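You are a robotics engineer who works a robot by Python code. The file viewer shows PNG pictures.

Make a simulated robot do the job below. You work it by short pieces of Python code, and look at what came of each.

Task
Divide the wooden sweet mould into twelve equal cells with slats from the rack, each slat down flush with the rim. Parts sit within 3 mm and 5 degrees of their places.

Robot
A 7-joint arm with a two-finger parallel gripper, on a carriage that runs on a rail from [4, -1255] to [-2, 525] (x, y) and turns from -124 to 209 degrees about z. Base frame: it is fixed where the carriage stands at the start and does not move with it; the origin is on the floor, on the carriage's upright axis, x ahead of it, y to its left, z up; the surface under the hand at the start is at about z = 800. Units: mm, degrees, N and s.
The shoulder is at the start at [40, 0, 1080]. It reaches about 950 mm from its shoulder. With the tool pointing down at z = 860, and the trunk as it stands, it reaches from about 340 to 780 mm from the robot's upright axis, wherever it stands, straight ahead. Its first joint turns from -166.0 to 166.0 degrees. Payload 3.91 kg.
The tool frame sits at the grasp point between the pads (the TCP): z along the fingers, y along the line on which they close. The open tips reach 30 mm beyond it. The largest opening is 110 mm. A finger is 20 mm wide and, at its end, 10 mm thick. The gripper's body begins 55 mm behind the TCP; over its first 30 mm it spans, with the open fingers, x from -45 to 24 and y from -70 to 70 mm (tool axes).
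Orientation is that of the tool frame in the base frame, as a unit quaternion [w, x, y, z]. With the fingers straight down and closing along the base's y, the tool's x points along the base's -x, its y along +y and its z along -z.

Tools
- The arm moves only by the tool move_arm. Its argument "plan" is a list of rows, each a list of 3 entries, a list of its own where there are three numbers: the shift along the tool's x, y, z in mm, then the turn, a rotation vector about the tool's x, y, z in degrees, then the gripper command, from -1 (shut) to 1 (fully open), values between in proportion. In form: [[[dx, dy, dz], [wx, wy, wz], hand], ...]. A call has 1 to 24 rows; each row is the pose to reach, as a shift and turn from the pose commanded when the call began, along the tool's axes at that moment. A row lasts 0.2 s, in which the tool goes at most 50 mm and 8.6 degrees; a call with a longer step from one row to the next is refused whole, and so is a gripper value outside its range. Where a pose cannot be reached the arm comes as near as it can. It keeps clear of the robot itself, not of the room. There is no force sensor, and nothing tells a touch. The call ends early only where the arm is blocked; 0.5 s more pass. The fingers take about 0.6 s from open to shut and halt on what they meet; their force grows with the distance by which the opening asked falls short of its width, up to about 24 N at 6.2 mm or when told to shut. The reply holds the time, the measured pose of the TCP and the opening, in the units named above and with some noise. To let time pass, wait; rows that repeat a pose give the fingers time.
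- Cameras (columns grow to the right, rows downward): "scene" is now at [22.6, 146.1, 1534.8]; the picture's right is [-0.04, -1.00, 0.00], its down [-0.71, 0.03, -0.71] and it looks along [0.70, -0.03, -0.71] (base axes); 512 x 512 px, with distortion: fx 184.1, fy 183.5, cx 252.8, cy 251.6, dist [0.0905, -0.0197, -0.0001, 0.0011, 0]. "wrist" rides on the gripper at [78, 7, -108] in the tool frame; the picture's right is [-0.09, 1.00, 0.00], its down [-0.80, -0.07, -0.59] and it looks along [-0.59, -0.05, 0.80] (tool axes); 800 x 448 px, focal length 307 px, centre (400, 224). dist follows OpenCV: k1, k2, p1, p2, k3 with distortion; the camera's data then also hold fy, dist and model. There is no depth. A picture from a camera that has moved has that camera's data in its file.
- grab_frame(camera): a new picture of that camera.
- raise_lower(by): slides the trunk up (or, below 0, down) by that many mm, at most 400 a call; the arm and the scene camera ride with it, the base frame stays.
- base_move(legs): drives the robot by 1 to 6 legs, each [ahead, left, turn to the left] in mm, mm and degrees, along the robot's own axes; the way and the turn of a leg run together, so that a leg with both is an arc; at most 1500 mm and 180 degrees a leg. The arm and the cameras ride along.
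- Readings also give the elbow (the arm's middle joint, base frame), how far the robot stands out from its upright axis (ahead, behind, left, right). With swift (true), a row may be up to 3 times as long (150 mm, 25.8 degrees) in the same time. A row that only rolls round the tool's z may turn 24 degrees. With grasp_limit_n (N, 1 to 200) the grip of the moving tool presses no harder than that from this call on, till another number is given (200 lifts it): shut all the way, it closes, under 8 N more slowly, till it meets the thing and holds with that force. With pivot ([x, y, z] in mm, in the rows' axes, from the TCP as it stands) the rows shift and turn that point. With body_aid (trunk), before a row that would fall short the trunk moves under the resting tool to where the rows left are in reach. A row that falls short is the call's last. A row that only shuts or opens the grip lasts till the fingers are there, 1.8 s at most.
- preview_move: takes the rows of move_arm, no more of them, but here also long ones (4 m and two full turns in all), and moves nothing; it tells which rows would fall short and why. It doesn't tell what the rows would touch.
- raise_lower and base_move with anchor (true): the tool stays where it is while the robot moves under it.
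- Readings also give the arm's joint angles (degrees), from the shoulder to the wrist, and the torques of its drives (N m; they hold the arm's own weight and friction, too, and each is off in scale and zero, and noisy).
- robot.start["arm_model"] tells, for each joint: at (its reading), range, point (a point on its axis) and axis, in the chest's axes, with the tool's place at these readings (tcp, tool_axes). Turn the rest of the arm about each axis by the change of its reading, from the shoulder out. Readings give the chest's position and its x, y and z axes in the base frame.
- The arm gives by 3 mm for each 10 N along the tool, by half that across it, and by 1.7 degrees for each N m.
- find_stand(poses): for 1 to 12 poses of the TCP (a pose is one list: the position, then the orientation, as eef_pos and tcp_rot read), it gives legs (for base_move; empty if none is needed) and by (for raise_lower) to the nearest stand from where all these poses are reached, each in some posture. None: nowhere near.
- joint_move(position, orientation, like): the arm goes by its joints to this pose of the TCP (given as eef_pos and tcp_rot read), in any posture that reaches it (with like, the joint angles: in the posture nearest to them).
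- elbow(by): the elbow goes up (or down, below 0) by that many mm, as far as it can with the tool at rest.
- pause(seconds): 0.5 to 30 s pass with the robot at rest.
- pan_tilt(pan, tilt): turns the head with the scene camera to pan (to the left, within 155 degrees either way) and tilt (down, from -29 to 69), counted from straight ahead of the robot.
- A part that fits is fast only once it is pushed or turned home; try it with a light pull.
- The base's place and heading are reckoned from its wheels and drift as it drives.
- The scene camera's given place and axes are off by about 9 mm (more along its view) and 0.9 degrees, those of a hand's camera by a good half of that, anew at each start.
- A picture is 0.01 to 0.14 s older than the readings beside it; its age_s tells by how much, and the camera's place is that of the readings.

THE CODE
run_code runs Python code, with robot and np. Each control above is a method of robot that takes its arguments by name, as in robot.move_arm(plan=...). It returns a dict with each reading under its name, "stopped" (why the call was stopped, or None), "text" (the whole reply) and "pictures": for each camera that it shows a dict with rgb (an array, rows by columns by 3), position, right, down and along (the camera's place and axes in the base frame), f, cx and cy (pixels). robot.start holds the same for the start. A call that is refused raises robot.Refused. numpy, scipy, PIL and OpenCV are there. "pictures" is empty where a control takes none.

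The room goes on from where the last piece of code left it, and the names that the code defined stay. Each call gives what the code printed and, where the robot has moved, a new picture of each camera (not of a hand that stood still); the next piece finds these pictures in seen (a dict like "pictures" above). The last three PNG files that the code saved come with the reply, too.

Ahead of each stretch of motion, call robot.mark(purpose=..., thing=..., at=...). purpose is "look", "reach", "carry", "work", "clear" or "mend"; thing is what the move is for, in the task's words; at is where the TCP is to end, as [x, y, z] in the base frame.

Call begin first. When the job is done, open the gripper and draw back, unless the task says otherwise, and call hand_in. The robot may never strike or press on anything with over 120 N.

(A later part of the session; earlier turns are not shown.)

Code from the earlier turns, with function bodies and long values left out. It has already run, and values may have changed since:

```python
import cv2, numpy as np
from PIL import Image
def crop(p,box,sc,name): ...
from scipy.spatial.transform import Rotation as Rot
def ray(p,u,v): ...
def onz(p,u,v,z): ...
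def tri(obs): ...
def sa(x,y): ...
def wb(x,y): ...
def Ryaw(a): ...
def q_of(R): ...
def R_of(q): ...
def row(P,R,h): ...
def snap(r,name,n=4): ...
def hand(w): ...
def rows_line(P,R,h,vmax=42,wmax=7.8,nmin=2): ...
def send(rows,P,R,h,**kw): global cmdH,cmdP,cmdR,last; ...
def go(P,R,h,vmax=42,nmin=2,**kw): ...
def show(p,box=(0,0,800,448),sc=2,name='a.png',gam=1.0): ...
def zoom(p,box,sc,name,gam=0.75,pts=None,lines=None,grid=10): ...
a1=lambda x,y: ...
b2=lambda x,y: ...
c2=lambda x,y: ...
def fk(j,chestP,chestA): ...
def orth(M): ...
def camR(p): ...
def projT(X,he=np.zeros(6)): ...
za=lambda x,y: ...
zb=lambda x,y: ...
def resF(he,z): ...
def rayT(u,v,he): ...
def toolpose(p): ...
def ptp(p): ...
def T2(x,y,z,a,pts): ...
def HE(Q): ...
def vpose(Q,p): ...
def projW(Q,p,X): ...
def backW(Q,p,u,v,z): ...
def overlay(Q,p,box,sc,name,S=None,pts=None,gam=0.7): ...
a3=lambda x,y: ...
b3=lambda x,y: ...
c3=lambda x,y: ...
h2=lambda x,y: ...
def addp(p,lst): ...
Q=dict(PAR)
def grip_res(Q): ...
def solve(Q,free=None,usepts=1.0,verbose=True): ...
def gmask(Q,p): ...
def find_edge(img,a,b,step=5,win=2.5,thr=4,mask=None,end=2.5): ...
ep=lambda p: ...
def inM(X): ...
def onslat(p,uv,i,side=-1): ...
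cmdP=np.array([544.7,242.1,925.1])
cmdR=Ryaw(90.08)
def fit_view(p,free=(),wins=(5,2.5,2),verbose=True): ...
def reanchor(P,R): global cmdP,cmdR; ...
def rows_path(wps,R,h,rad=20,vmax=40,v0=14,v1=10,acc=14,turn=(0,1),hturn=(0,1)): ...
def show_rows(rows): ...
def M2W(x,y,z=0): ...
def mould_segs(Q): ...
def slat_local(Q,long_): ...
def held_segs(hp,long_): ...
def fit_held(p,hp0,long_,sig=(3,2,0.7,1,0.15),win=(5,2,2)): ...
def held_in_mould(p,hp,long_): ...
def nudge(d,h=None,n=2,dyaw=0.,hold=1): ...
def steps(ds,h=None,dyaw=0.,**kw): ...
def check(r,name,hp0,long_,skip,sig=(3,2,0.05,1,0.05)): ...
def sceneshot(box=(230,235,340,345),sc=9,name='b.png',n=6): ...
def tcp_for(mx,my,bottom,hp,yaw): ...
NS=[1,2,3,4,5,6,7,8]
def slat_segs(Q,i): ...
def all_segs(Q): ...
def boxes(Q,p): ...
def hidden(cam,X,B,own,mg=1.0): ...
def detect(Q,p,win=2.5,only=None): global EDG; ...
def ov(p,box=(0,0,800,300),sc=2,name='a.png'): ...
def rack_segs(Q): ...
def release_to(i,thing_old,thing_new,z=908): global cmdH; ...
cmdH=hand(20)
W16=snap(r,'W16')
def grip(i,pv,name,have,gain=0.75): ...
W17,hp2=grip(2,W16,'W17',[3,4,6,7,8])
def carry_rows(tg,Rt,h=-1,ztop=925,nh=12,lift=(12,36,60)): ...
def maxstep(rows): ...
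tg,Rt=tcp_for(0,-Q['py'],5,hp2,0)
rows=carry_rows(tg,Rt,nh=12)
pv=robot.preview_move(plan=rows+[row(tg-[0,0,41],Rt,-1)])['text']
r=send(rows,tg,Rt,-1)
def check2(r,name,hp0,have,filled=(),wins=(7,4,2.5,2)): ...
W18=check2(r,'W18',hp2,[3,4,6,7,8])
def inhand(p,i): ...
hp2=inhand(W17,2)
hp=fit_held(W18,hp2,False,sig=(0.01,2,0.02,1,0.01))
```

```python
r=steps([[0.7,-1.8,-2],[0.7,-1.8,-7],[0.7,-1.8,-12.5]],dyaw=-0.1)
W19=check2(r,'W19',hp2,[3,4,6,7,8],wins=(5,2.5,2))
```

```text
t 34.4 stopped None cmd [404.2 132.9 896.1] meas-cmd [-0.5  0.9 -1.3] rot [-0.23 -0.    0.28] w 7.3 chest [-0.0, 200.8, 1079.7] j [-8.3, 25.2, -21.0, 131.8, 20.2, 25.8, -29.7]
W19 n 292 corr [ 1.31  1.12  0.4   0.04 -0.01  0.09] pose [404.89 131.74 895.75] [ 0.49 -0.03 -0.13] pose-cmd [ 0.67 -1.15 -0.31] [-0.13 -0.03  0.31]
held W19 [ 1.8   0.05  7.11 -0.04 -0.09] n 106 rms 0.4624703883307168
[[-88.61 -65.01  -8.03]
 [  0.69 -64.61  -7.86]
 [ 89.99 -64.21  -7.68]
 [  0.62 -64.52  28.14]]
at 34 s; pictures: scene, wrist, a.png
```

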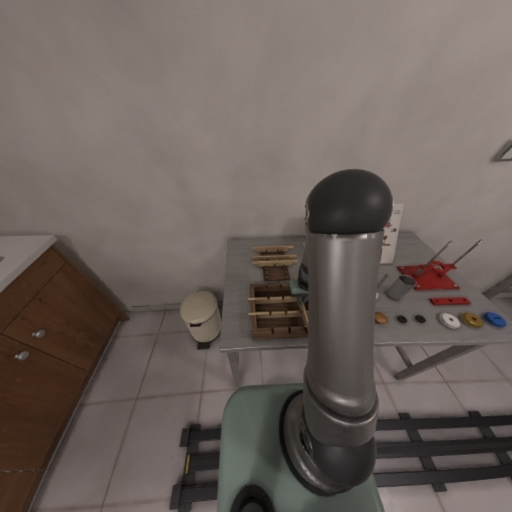

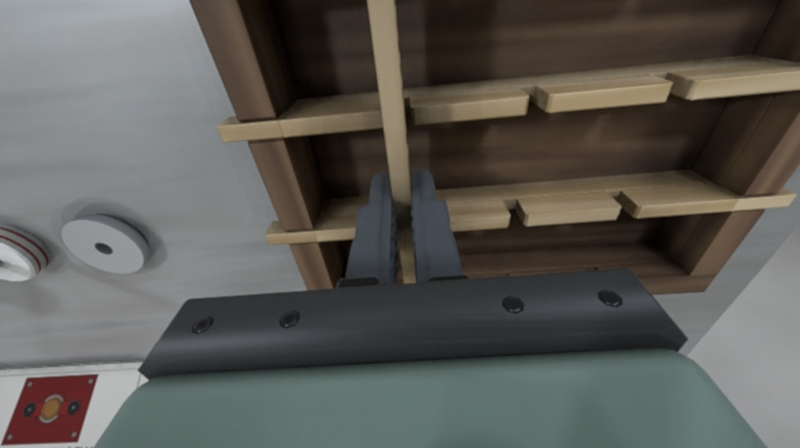

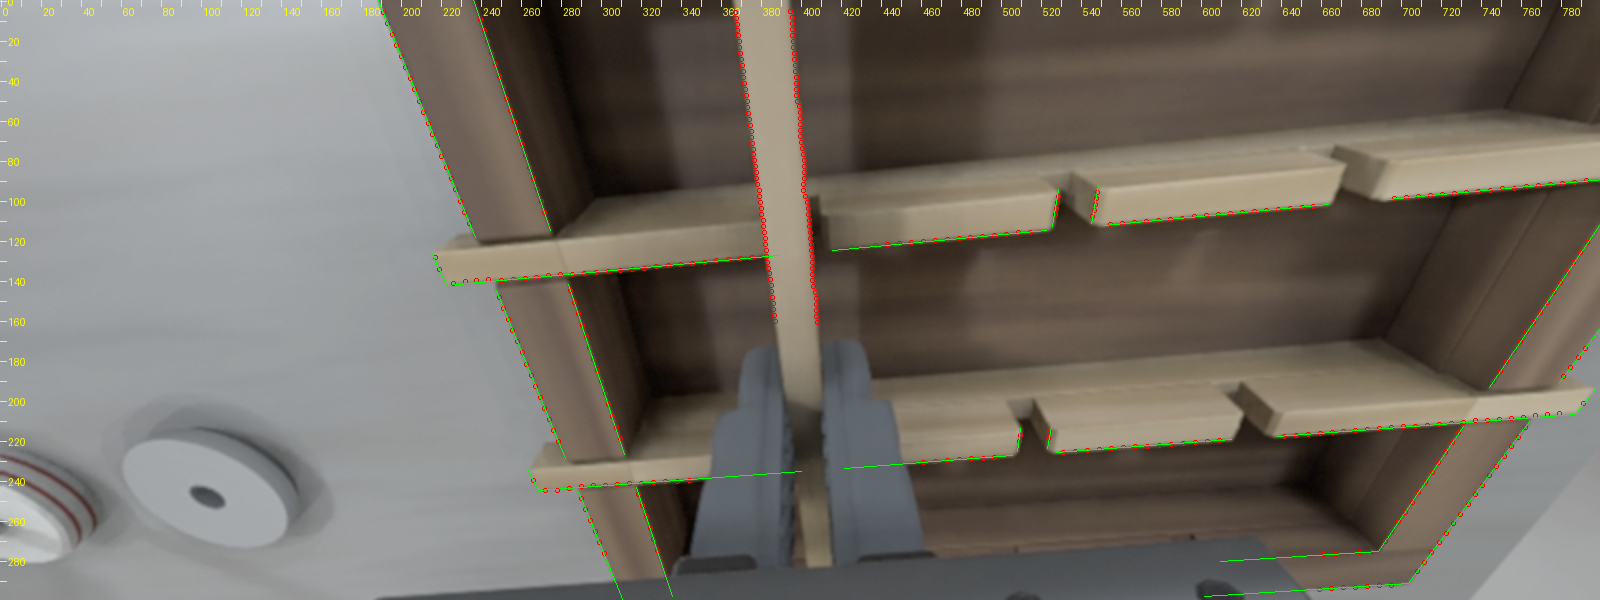

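```python
r=steps([[-0.5,0.5,-4],[-0.5,1.2,-7],[-0.5,2.2,-8]],dyaw=-0.22)
W20=check2(r,'W20',hp2,[3,4,6,7,8],wins=(5,2.5,2))
```

```text
t 35.2 stopped None cmd [403.7 135.1 888.1] meas-cmd [-0.3 -0.3 -0.4] rot [-0.23  0.   -0.08] w 7.3 chest [0.3, 200.8, 1079.7] j [-7.9, 26.0, -20.3, 132.1, 21.1, 24.5, -29.8]
W20 n 295 corr [ 0.04 -0.04  0.92 -0.05 -0.04  0.02] pose [404.63 133.46 888.94] [ 0.04 -0.19 -0.17] pose-cmd [ 0.9  -1.63  0.88] [-0.17 -0.19  0.07]
held W20 [ 1.8   0.05  7.11 -0.08 -0.09] n 106 rms 0.4027585895240203
[[-88.74 -62.67 -15.11]
 [  0.56 -62.91 -14.67]
 [ 89.86 -63.14 -14.24]
 [  0.38 -62.8   21.33]]
at 35 s; pictures: scene, wrist, a.png
```

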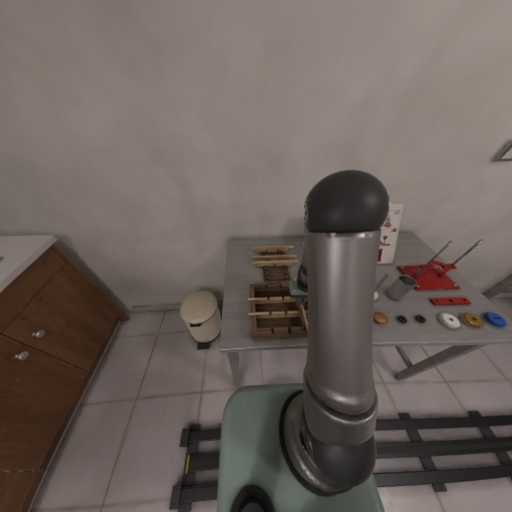

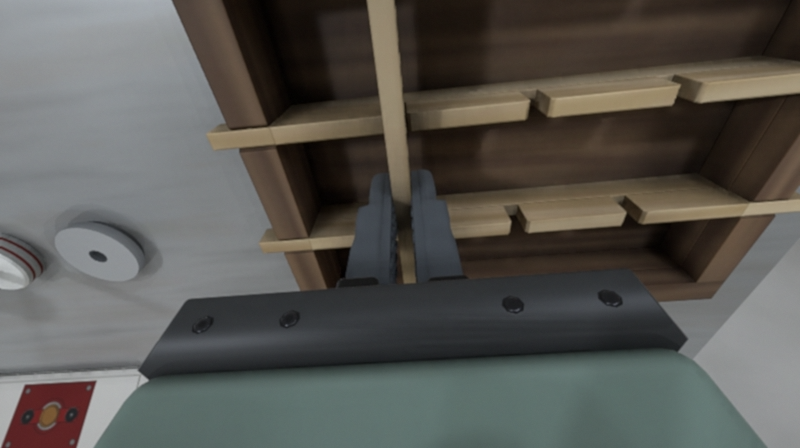

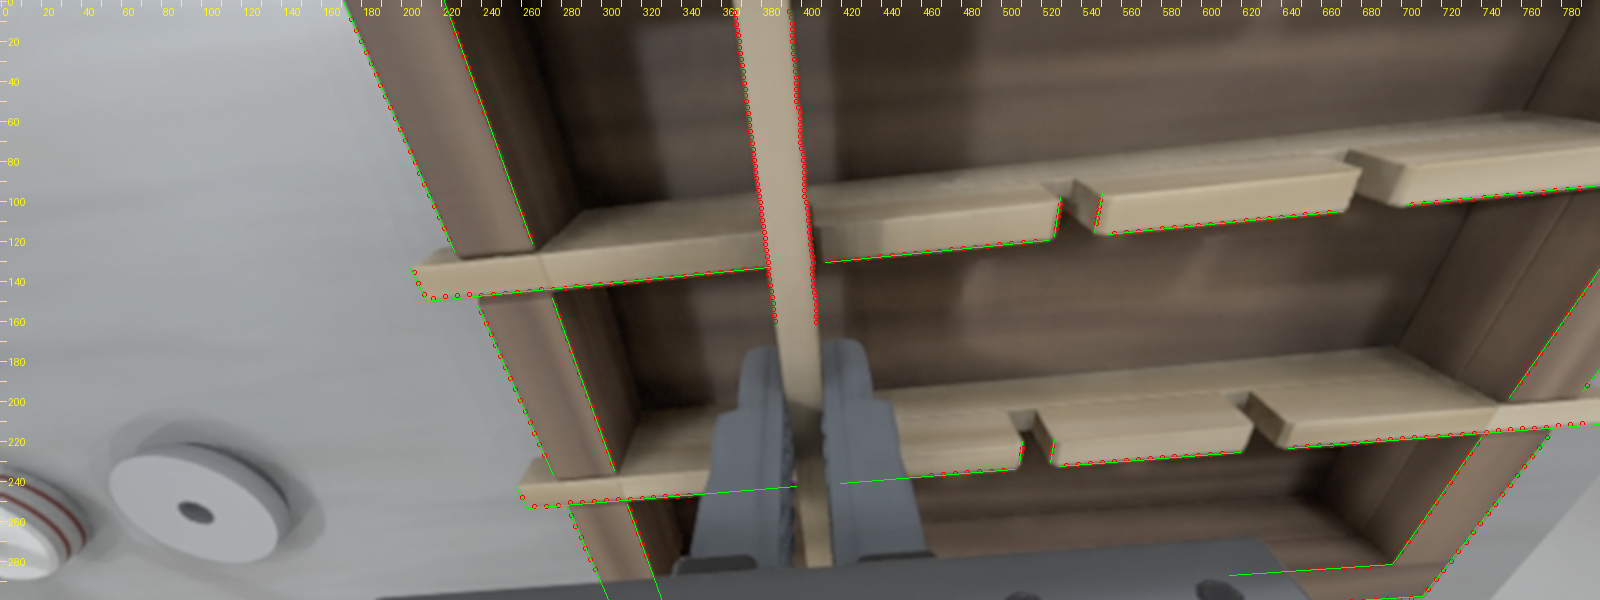

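```python
r=steps([[-0.2,0.55,-3],[-0.2,0.55,-8],[-0.2,0.55,-14],[-0.2,0.55,-19],[-0.2,0.55,-21.8]],dyaw=0.08)
W21=check2(r,'W21',hp2,[3,4,6,7,8],filled=[0],wins=(5,2.5,2))
```

```text
t 36.6 stopped None cmd [403.5 135.6 866.3] meas-cmd [ 0.6 -1.5 -0.1] rot [-0.11 -0.34 -0.04] w 7.3 chest [0.4, 200.8, 1079.7] j [-5.5, 29.1, -17.3, 132.3, 23.3, 21.0, -31.8]
W21 n 284 corr [ 0.46  1.86  0.03  0.01 -0.04  0.13] pose [404.64 134.45 867.24] [ 0.01 -0.31 -0.27] pose-cmd [ 1.12 -1.19  0.98] [-0.27 -0.31 -0.04]
held W21 [ 1.8  -0.1   7.11 -0.18 -0.09] n 106 rms 0.4069684194493387
[[-88.63 -62.01 -36.99]
 [  0.67 -62.14 -36.37]
 [ 89.97 -62.27 -35.76]
 [  0.42 -61.97  -0.38]]
at 37 s; pictures: scene, wrist, a.png
```

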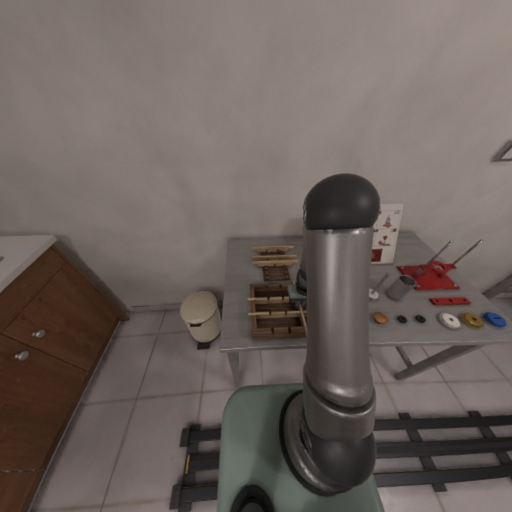

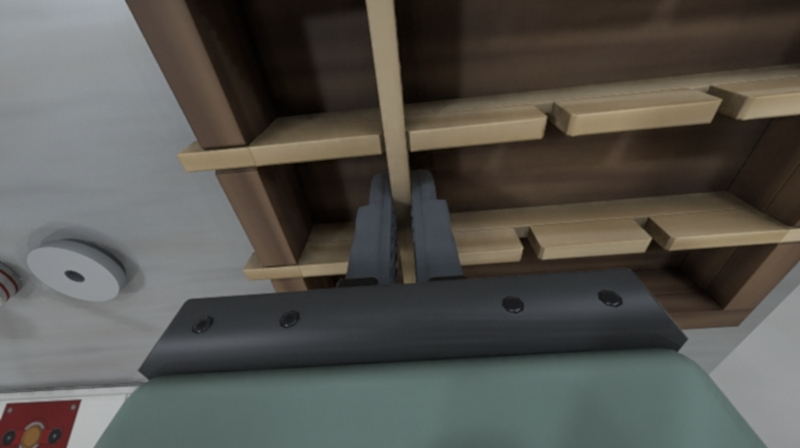

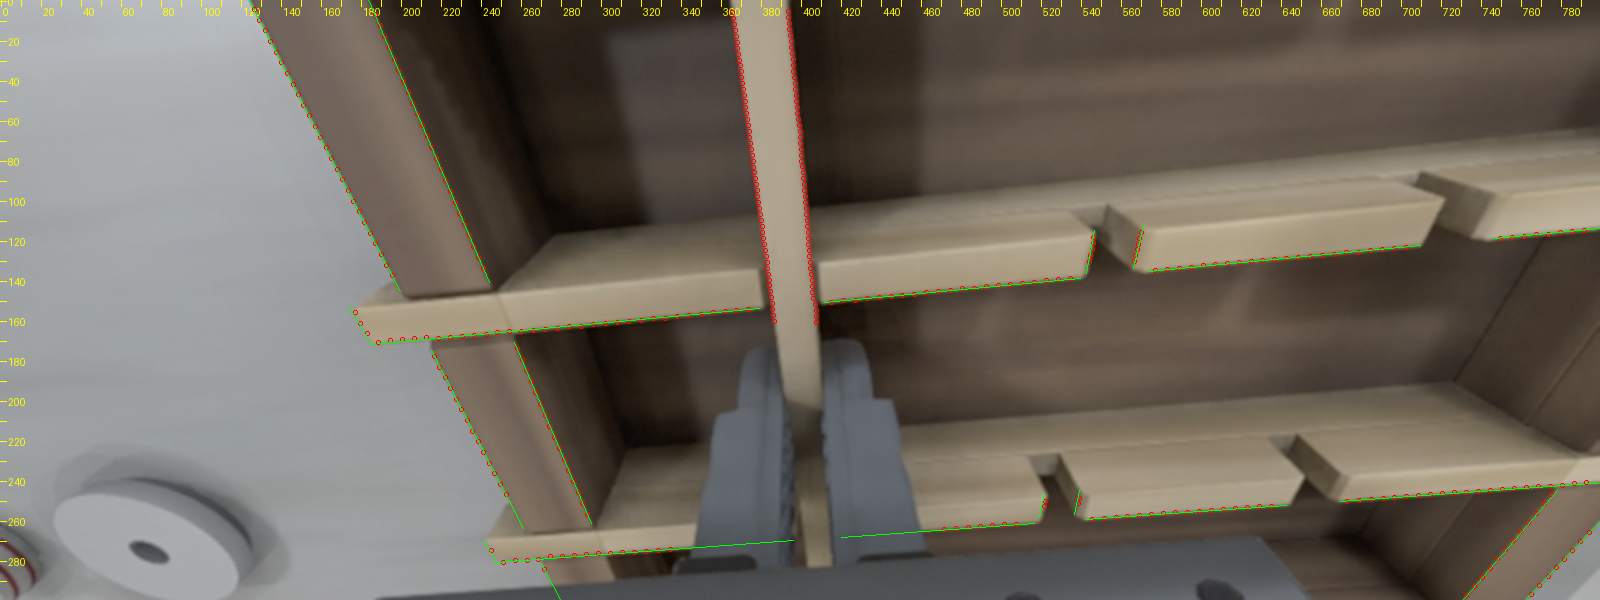

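```python
def release_and_reach(i,old,new,nh=12):
    global cmdH
    robot.mark(purpose='clear',thing=old,at=[float(cmdP[0]),float(cmdP[1]),905.])
    send([row(cmdP,cmdR,hand(20))],cmdP,cmdR,hand(20))
    g=np.array([Q[f's{i}x'],Q[f's{i}y'],Q[f's{i}z']+8]);Rt=Ryaw(90+Q[f's{i}a']);tg=g+[0,0,31]
    robot.mark(purpose='reach',thing=new,at=[float(x) for x in g])
    rows=carry_rows(tg,Rt,h=hand(20),ztop=912,nh=nh,lift=(13,36));print(maxstep(rows))
    return rows,tg,Rt
reanchor(cmdP+[0.6,-0.3,0.6],Ryaw(0.1))
g=np.array([Q['s4x'],Q['s4y'],Q['s4z']+39]);show_rows(carry_rows(g,Ryaw(90.4),h=hand(20),ztop=912,nh=12,lift=(13,36)))
rows,tg,Rt=release_and_reach(4,'first short slat','second short slat')
r=send(rows,tg,Rt,hand(20))
W22=snap(r,'W22');W22['have']=[3,4,6,7,8];W22['filled']=[0];fit_view(W22,wins=(7,4,2.5,2));ov(W22)
sp=sceneshot()
```

```text
[404.1 135.3 879.9] 0.0 -0.64
[404.1 135.3 902.9] 0.0 -0.64
[420.4 138.8 909.7] 5.3 -0.64
[447.5 144.6 912. ] 13.5 -0.64
[474.6 150.4 912. ] 21.7 -0.64
[501.7 156.2 912. ] 29.8 -0.64
[528.8 162.  912. ] 38.0 -0.64
[555.9 167.8 912. ] 46.2 -0.64
[583.  173.6 912. ] 54.3 -0.64
[610.1 179.5 912. ] 62.5 -0.64
[637.2 185.3 912. ] 70.7 -0.64
[664.3 191.1 904. ] 78.9 -0.64
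[684.7 195.4 896.1] 86.2 -0.64
[695.5 197.7 888.1] 90.3 -0.64
[695.5 197.7 883.1] 90.3 -0.64
t 37.2 stopped None cmd [404.1 135.3 866.9] meas-cmd [-3.4 -0.2 -1.7] rot [-0.23  0.34 -0.21] w 20.2 chest [0.1, 200.7, 1079.6] j [-5.7, 29.3, -17.5, 132.3, 23.2, 21.4, -31.5]
(np.float64(28.83750534140931), np.float64(8.172021728374299))
t 40.7 stopped None cmd [695.5 197.7 883.1] meas-cmd [-0.9  1.7  0.6] rot [-0.16 -0.16 -0.24] w 20.2 chest [0.1, 200.8, 1079.7] j [0.2, 56.0, 0.7, 68.5, -0.9, 55.5, -89.7]
W22 n 424 corr [ 1.76  0.15 -0.87 -0.03  0.08  0.07] pose [694.36 199.7  883.81] [90.22  0.03 -0.12] pose-cmd [-1.14  1.96  0.67] [-0.12  0.03 -0.18]
at 41 s; pictures: scene, wrist, a.png, b.png
```

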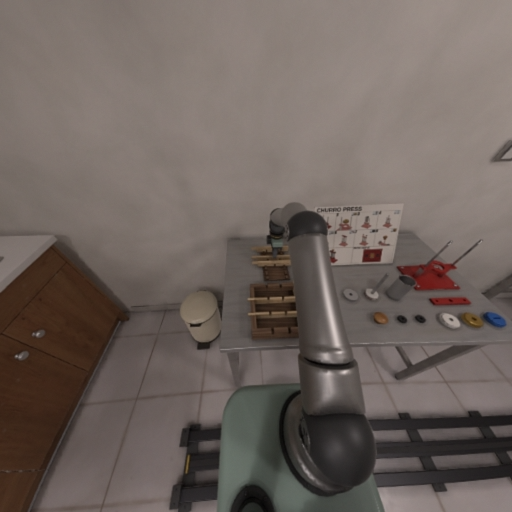

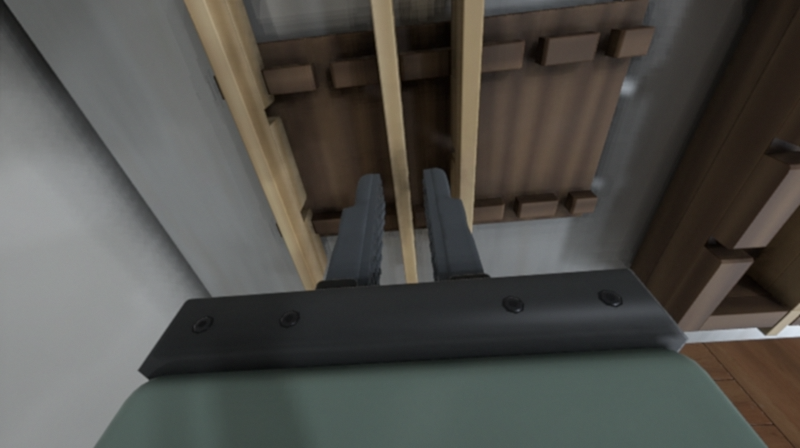

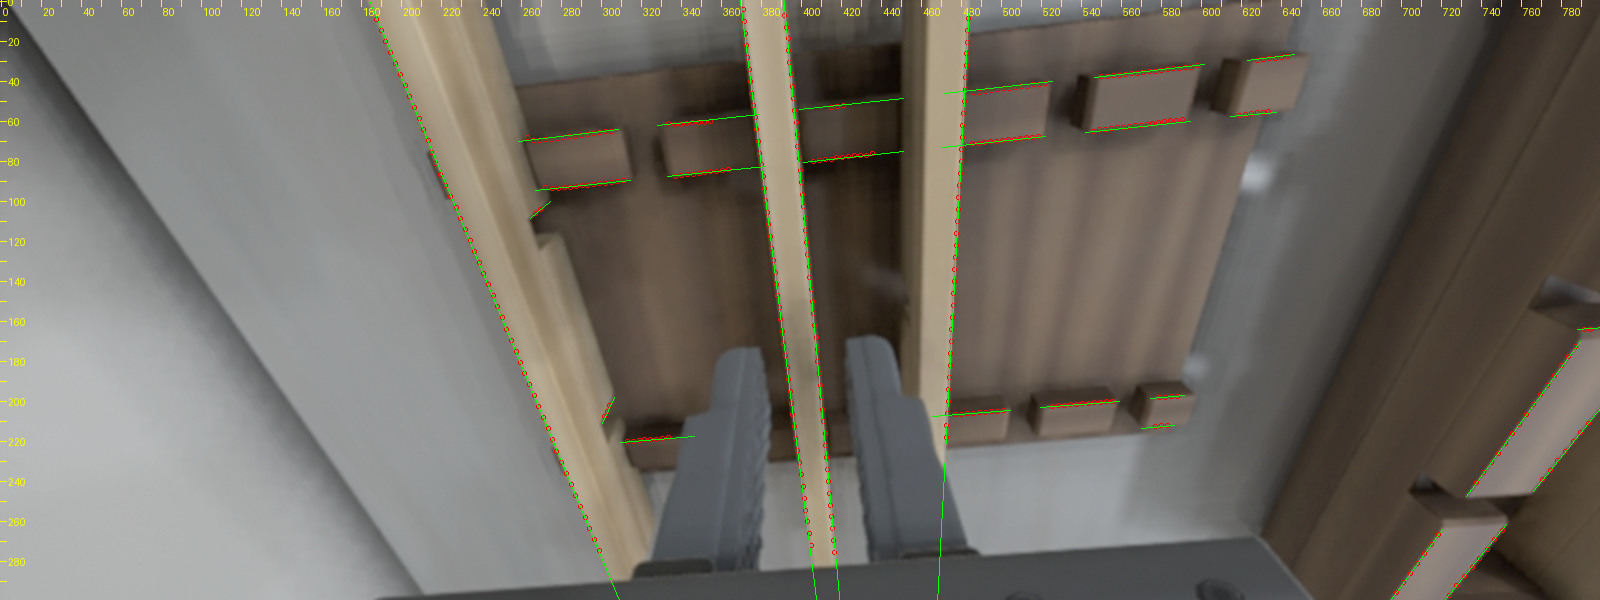

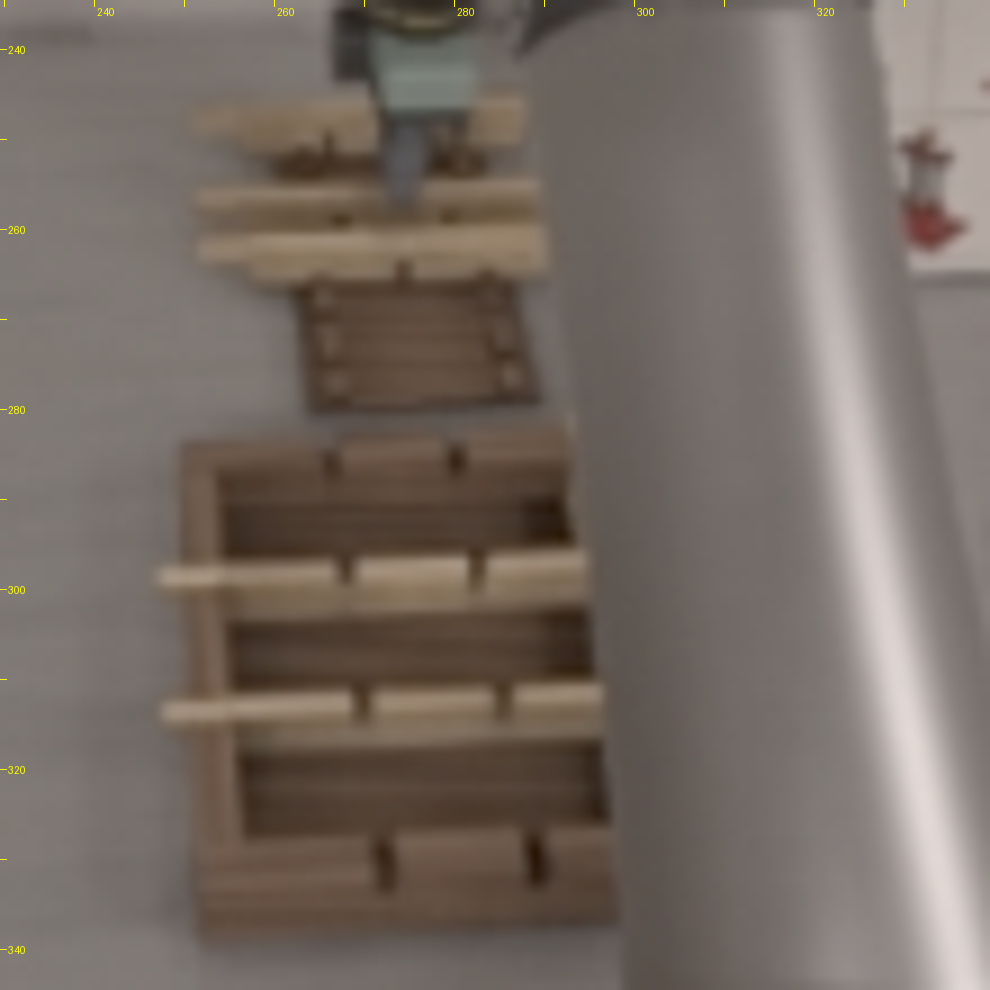

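```python
W23,hp4=grip(4,W22,'W23',[3,6,7,8],gain=0.9)
```

```text
[  1.02  -1.96 -31.67] 0.18411368208329293
t 42.1 stopped None cmd [696.5 195.8 851.5] meas-cmd [-1.7 -1.7 -0.5] rot [-0.16 -0.16 -0.1 ] w 7.5 chest [0.2, 200.8, 1079.7] j [0.7, 58.9, 0.9, 68.4, -1.2, 52.6, -90.2]
W23 n 372 corr [ 0.19  1.06 -0.27  0.1   0.01  0.05] pose [694.67 196.12 851.48] [90.58 -0.1  -0.17] pose-cmd [-1.85  0.34  0.01] [-0.17 -0.1  -0.  ]
in hand [-1.63 -0.83  7.34] pitch -0.16537872071494594
held W23 [-1.63  0.15  7.34  0.23 -0.17] n 106 rms 0.3510352581360281
at 42 s; pictures: scene, wrist, a.png
```

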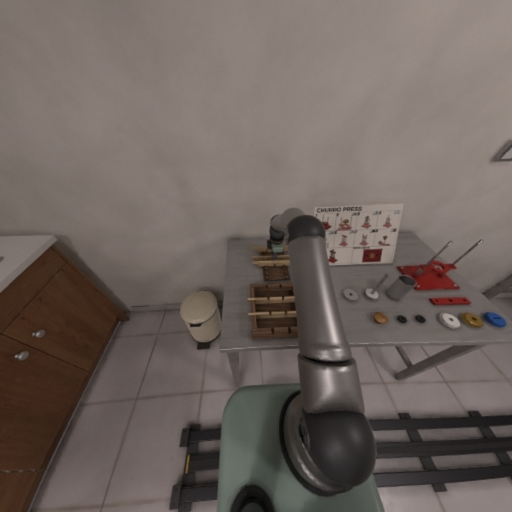

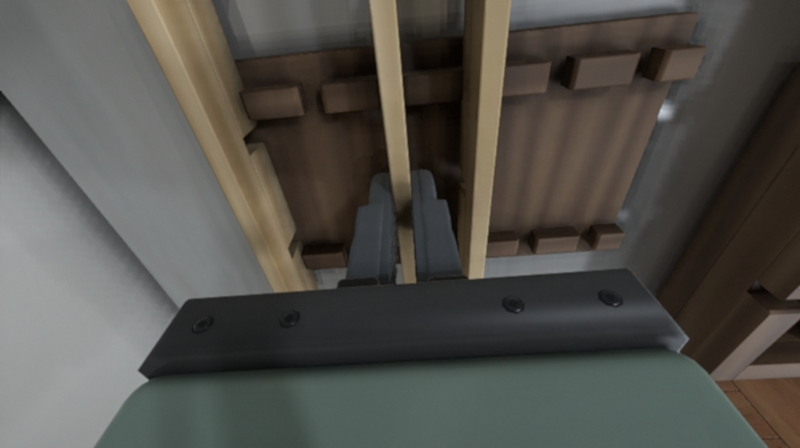

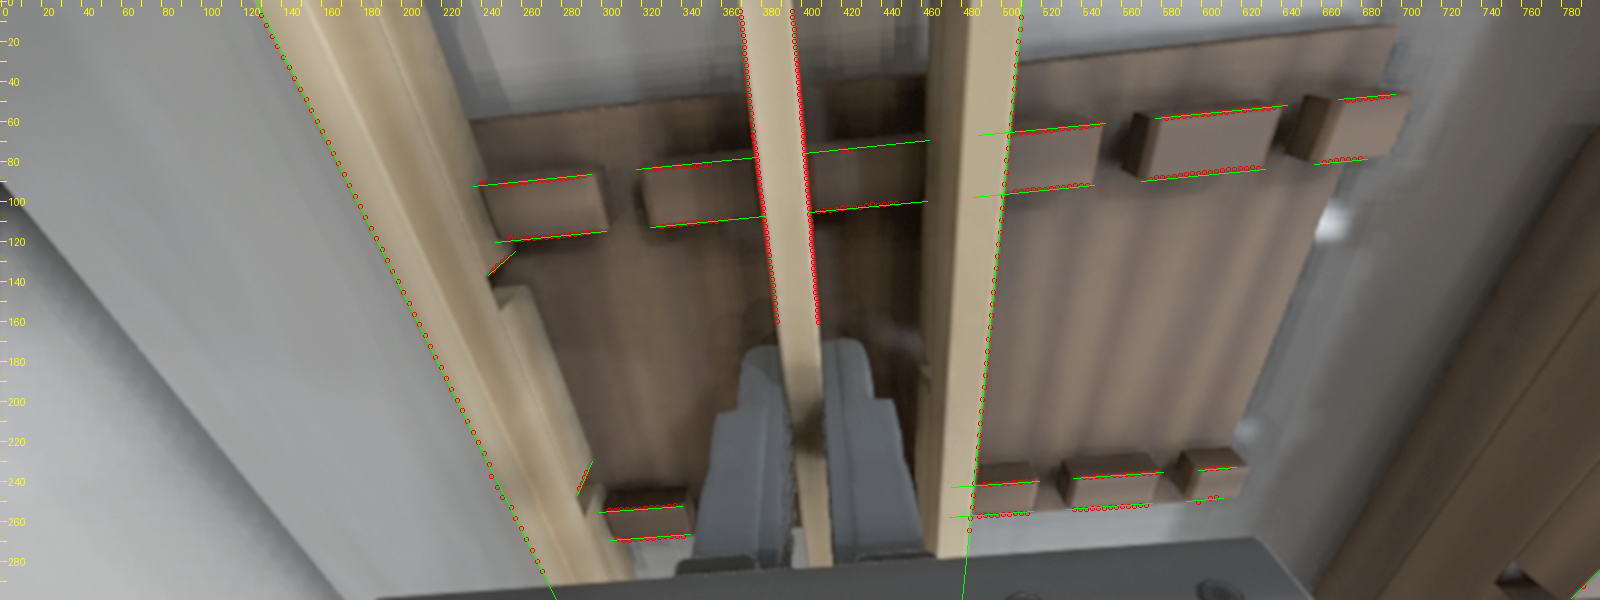

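```python
X=M2W(0.4,-62.2);Q.update(s9x=X[0],s9y=X[1],s9z=X[2],s9a=Q['myaw']-90);NS.append(9)
def hidden(cam,X,B,own,mg=1.0):
    inm=('s7','s8','s9','s0','m')
    for nm,o,R,lo,hi in B:
        if nm==own or (nm in inm and own in inm):continue
        a=(cam-o)@R;d=(X-cam)@R;d=np.where(abs(d)<1e-9,1e-9,d);t1=(lo-mg-a)/d;t2=(hi+mg-a)/d
        if max(np.minimum(t1,t2).max(),0)<min(np.maximum(t1,t2).min(),1):return True
    return False
hp4[3]=0;hp4[1]=0.1
reanchor(cmdP+[-1.3,0.6,0.1],Ryaw(90.5))
tg,Rt=tcp_for(0.1,-0.2,5,hp4,0);print(tg)
rows=carry_rows(tg,Rt,nh=12);print(maxstep(rows))
robot.mark(purpose='carry',thing='second short slat',at=[float(x) for x in tg-[0,0,41]])
r=send(rows,tg,Rt,-1)
W24=check2(r,'W24',hp4,[3,6,7,8],filled=[0])
```

```text
[400.64 195.97 908.83]
(np.float64(27.655163394210607), np.float64(8.16553320639585))
t 45.6 stopped None cmd [400.6 196.  908.8] meas-cmd [ 1.1 -0.9 -2.1] rot [-0.    0.11  0.07] w 7.5 chest [0.2, 200.7, 1079.6] j [-18.9, 22.6, -21.7, 133.2, 18.1, 27.0, -18.2]
W24 n 318 corr [ 1.28  0.97  0.85 -0.07 -0.03 -0.04] pose [402.14 195.37 908.53] [ 0.44  0.13 -0.05] pose-cmd [ 1.5 -0.6 -0.3] [-0.04  0.13  0.17]
held W24 [-1.63  0.06  7.34 -0.02 -0.17] n 106 rms 0.4403047182077712
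[[-87.69  -1.17   4.65]
 [  1.6   -0.87   4.7 ]
 [ 90.9   -0.58   4.75]
 [  1.58  -0.85  40.7 ]]
at 46 s; pictures: scene, wrist, a.png
```

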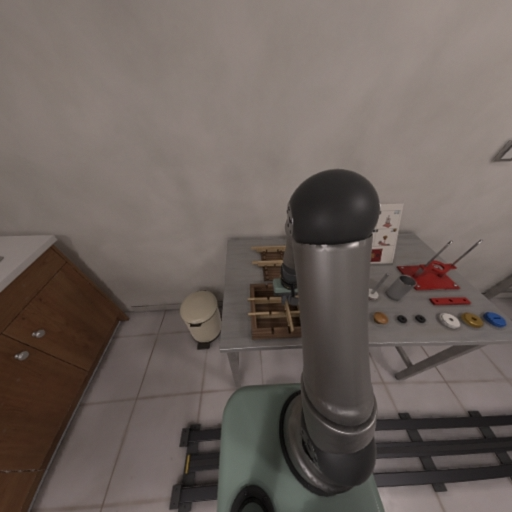

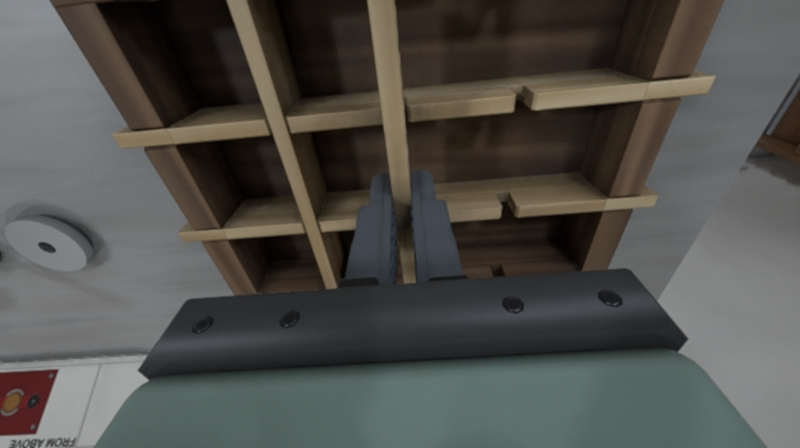

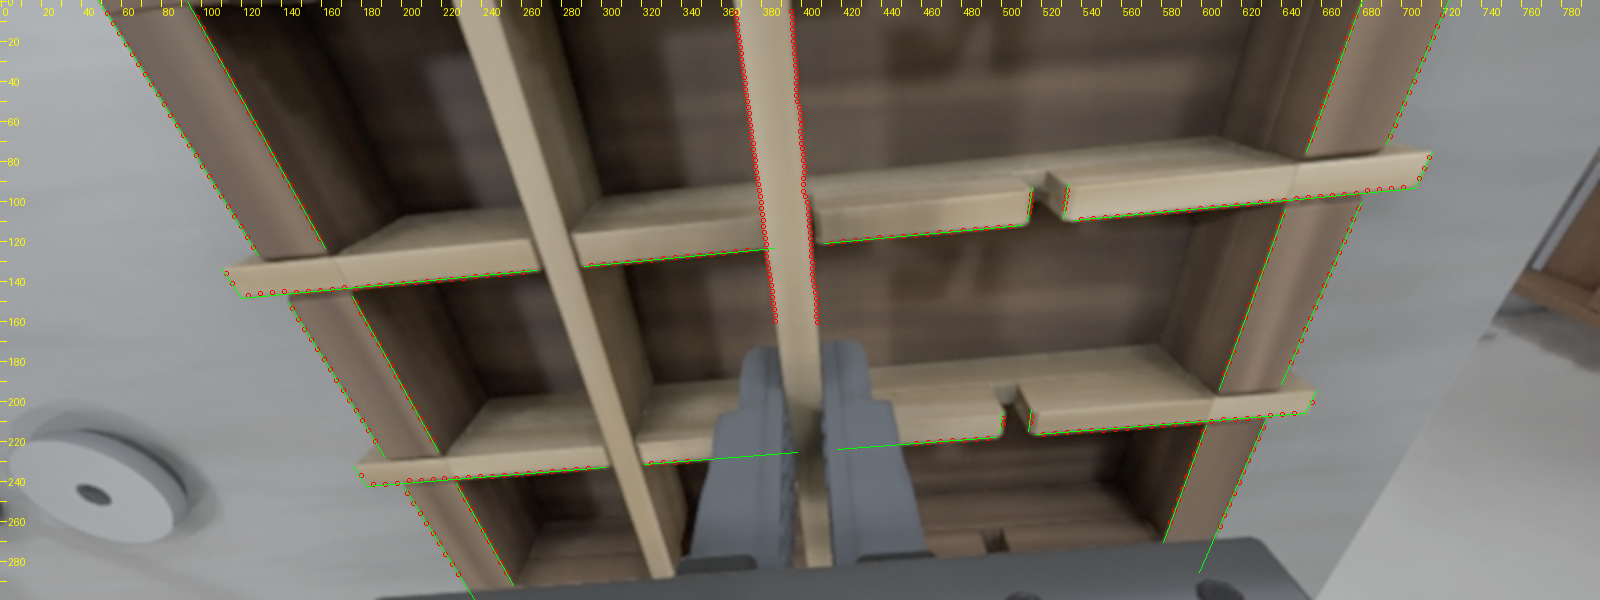

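```python
r=steps([[-1.6,1.0,-2],[-1.6,1.0,-7],[-1.6,1.0,-12.7]],dyaw=-0.15)
W25=check2(r,'W25',hp4,[3,6,7,8],filled=[0],wins=(5,2.5,2))
```

```text
t 46.6 stopped None cmd [399.  197.  896.1] meas-cmd [-1.1 -0.3 -1.6] rot [ 0.11  0.11 -0.12] w 7.5 chest [0.1, 200.8, 1079.6] j [-17.9, 24.0, -20.4, 134.0, 19.6, 24.8, -18.9]
W25 n 345 corr [ 1.02  0.2  -0.24 -0.08 -0.06 -0.12] pose [398.62 196.59 895.88] [-0.06  0.15 -0.13] pose-cmd [-0.41 -0.38 -0.25] [-0.13  0.15 -0.18]
held W25 [-1.63 -0.    7.34 -0.12 -0.17] n 106 rms 0.5059205304683153
[[-91.22   0.56  -7.97]
 [ -1.92   0.22  -7.95]
 [ 87.38  -0.12  -7.94]
 [ -1.93   0.31  28.05]]
at 47 s; pictures: scene, wrist, a.png
```

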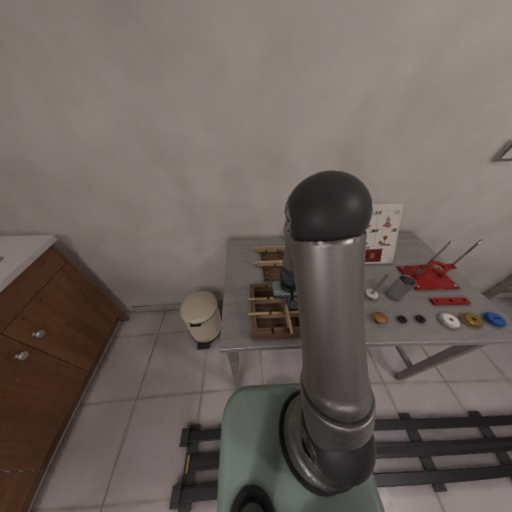

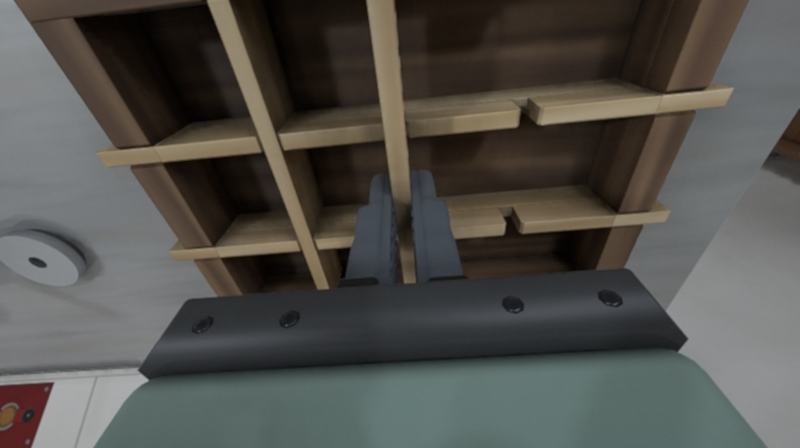

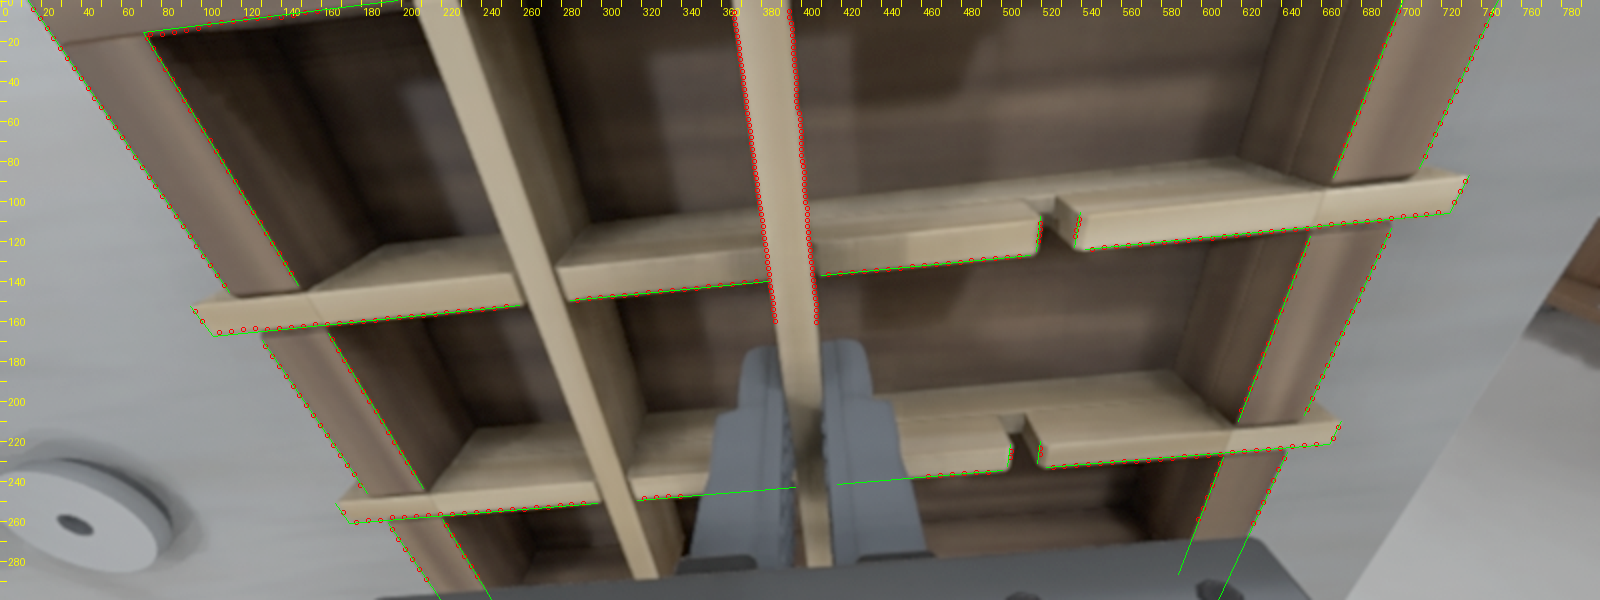

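```python
r=steps([[1.7,-0.2,-1.5],[1.7,-0.2,-3.2]],dyaw=0.15)
W26=check2(r,'W26',hp4,[3,6,7,8],filled=[0],wins=(5,2.5,2))
```

```text
t 47.4 stopped None cmd [400.7 196.8 892.9] meas-cmd [-0.7  0.2 -0.8] rot [ 0.11  0.23 -0.27] w 7.5 chest [0.2, 200.8, 1079.6] j [-17.5, 24.8, -19.9, 133.5, 20.1, 24.5, -19.3]
W26 n 337 corr [ 0.73  0.71  1.15 -0.08 -0.01 -0.02] pose [401.08 196.51 892.56] [ 0.    0.13 -0.05] pose-cmd [ 0.34 -0.27 -0.37] [-0.05  0.13 -0.27]
held W26 [-1.63  0.01  7.34 -0.12 -0.17] n 106 rms 0.4901266130362895
[[-88.75   0.42 -11.32]
 [  0.55   0.2  -11.27]
 [ 89.85  -0.02 -11.21]
 [  0.53   0.23  24.73]]
at 47 s; pictures: scene, wrist, a.png
```

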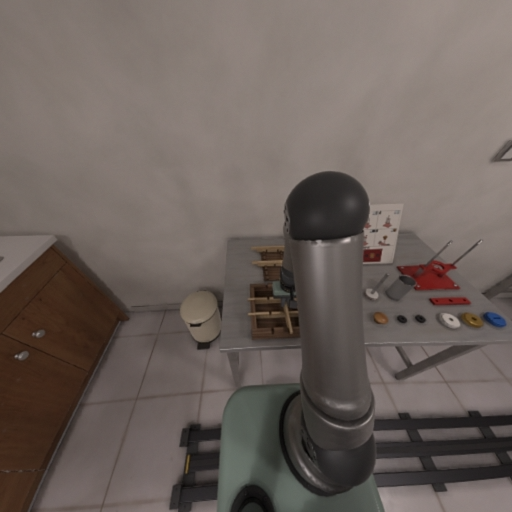

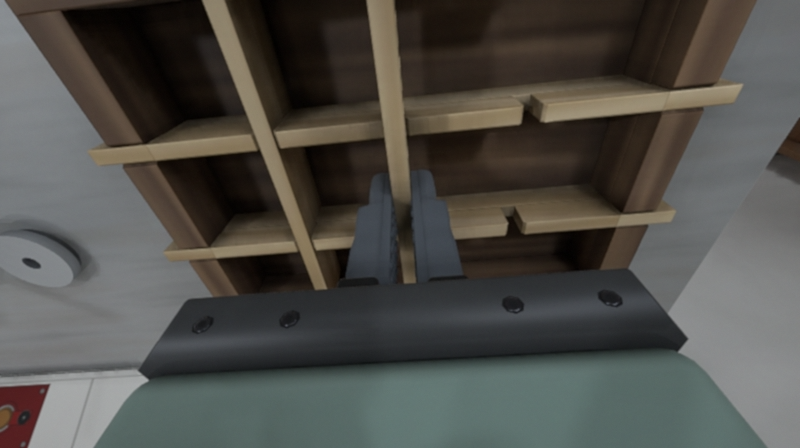

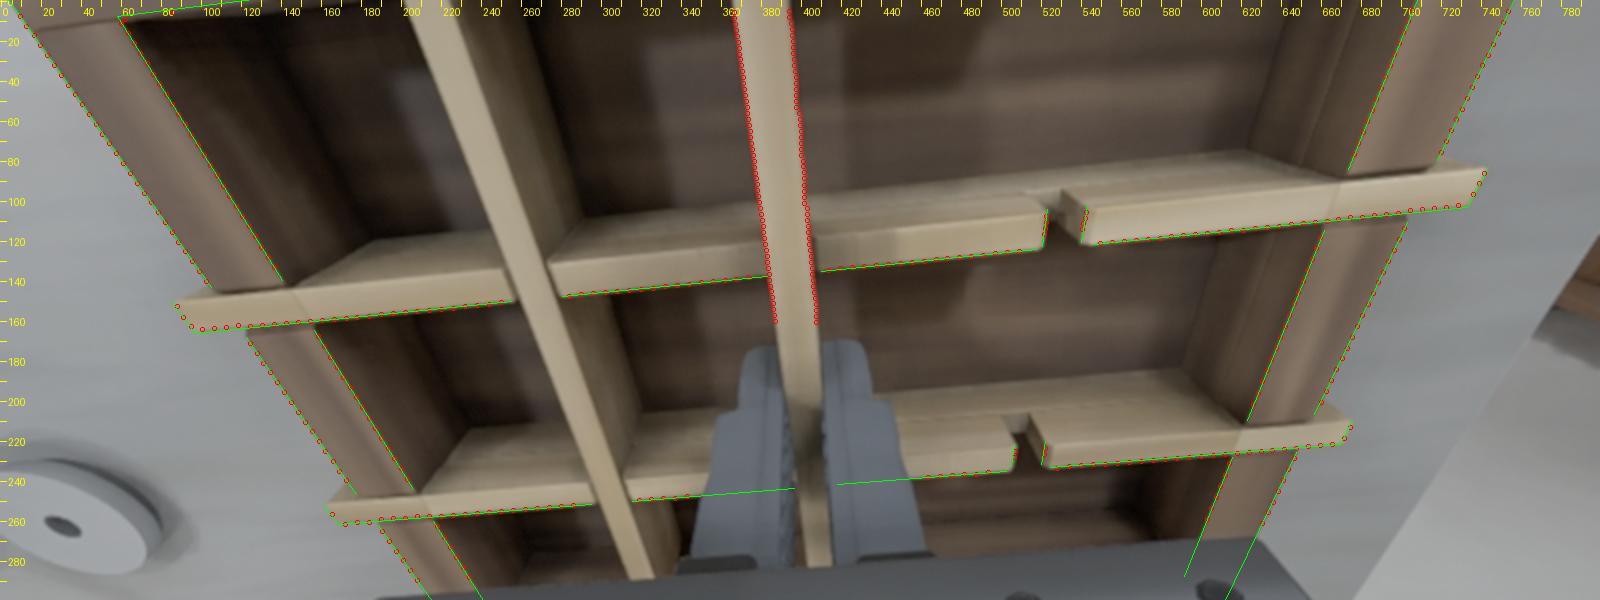

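```python
r=steps([[-0.35,-0.2,-2.5],[-0.35,-0.2,-5.5]],dyaw=0.05)
W27=check2(r,'W27',hp4,[3,6,7,8],filled=[0],wins=(5,2.5,2))
```

```text
t 48.4 stopped None cmd [400.4 196.6 887.4] meas-cmd [ 0.4 -1.  -0.6] rot [-0.    0.57  0.14] w 7.5 chest [0.1, 200.8, 1079.6] j [-16.8, 25.5, -19.4, 133.3, 20.3, 24.2, -20.2]
W27 n 343 corr [-1.37 -0.24  0.71 -0.01  0.02 -0.03] pose [401.15 195.63 887.81] [ 0.5   0.47 -0.04] pose-cmd [ 0.76 -0.94  0.38] [-0.04  0.47  0.18]
held W27 [-1.63  0.06  7.33 -0.13 -0.16] n 106 rms 0.5527527699149651
[[-88.94  -1.17 -15.55]
 [  0.36  -0.61 -16.03]
 [ 89.66  -0.04 -16.5 ]
 [  0.55  -0.58  19.97]]
at 48 s; pictures: scene, wrist, a.png
```

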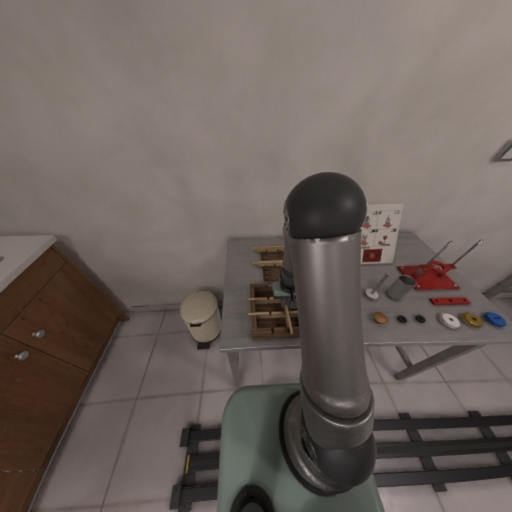

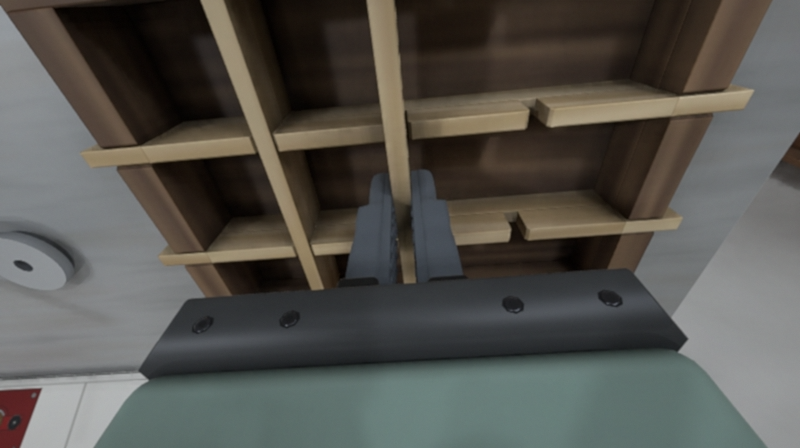

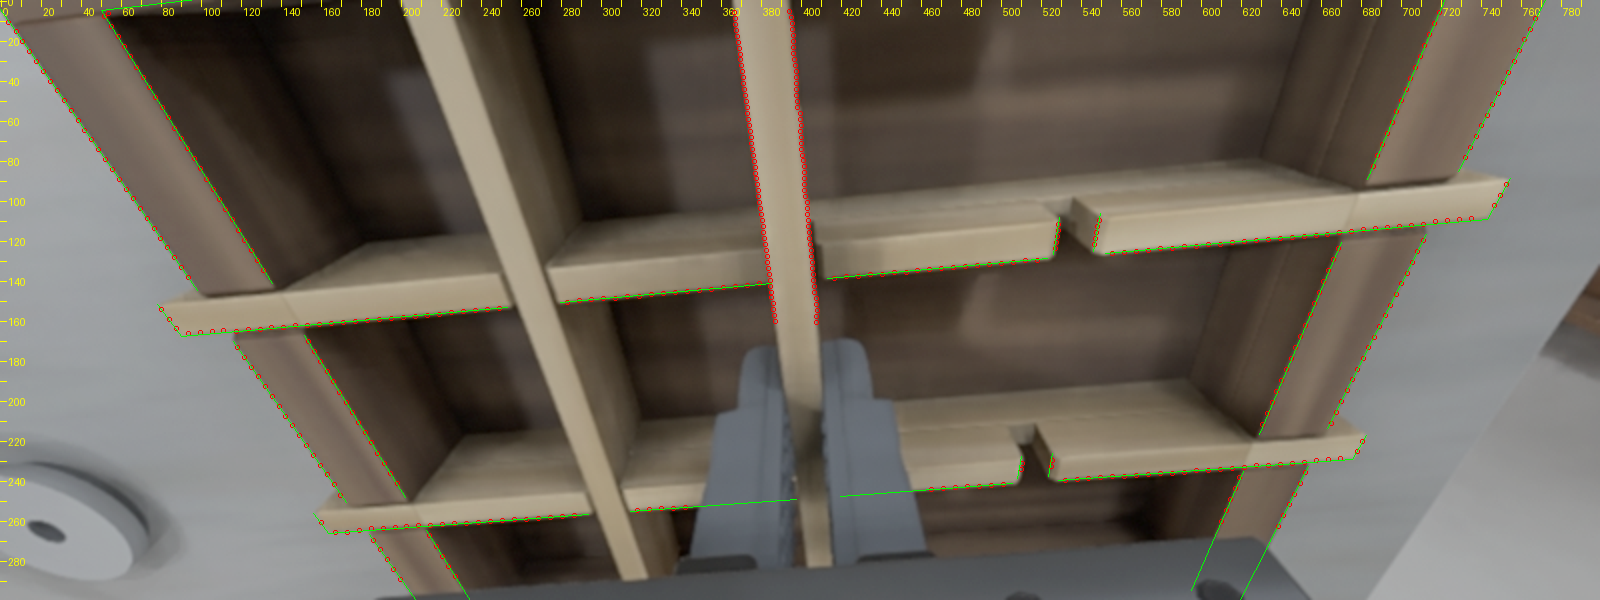

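```python
def widths(p):
    out=[]
    for v0,v1 in((4,40),(40,75),(145,160)):
        w=[]
        a=[uv for k,uv in p['hE'] if k=='F0' and v0<=uv[1]<v1];b=[uv for k,uv in p['hE'] if k=='N0' and v0<=uv[1]<v1]
        vm=(v0+v1)/2;fa=np.polyval(np.polyfit([u[1] for u in a],[u[0] for u in a],1),vm);fb=np.polyval(np.polyfit([u[1] for u in b],[u[0] for u in b],1),vm)
        out+=[fa,fb,fb-fa]
    return np.array(out)
for p in(W23,W24,W25,W26,W27):print(p['name'],widths(p))
print(r['joint torques'])
ims=[]
for p in(W24,W26,W27):
    a=p['rgb'][0:290,360:430].astype(float);a=np.clip((a-100)*2.5,0,255).astype(np.uint8);ims.append(a)
Image.fromarray(np.hstack(ims)).resize((210*4,290*4),Image.BICUBIC).save('a.png')
sp=sceneshot()
```

```text
W23 [371.6  397.22  25.62 375.29 400.28  24.99 387.24 408.02  20.78]
W24 [369.48 396.56  27.08 374.16 399.26  25.1  386.44 407.69  21.25]
W25 [368.76 396.13  27.37 373.54 399.02  25.48 386.14 407.66  21.52]
W26 [368.81 396.07  27.25 373.55 399.01  25.46 386.16 407.61  21.45]
W27 [368.9  396.29  27.38 373.62 399.14  25.52 386.1  407.71  21.61]
[0.8, -21.25, 2.27, -3.18, -0.09, 0.18, 0.08]
at 48 s; pictures: a.png, b.png
```

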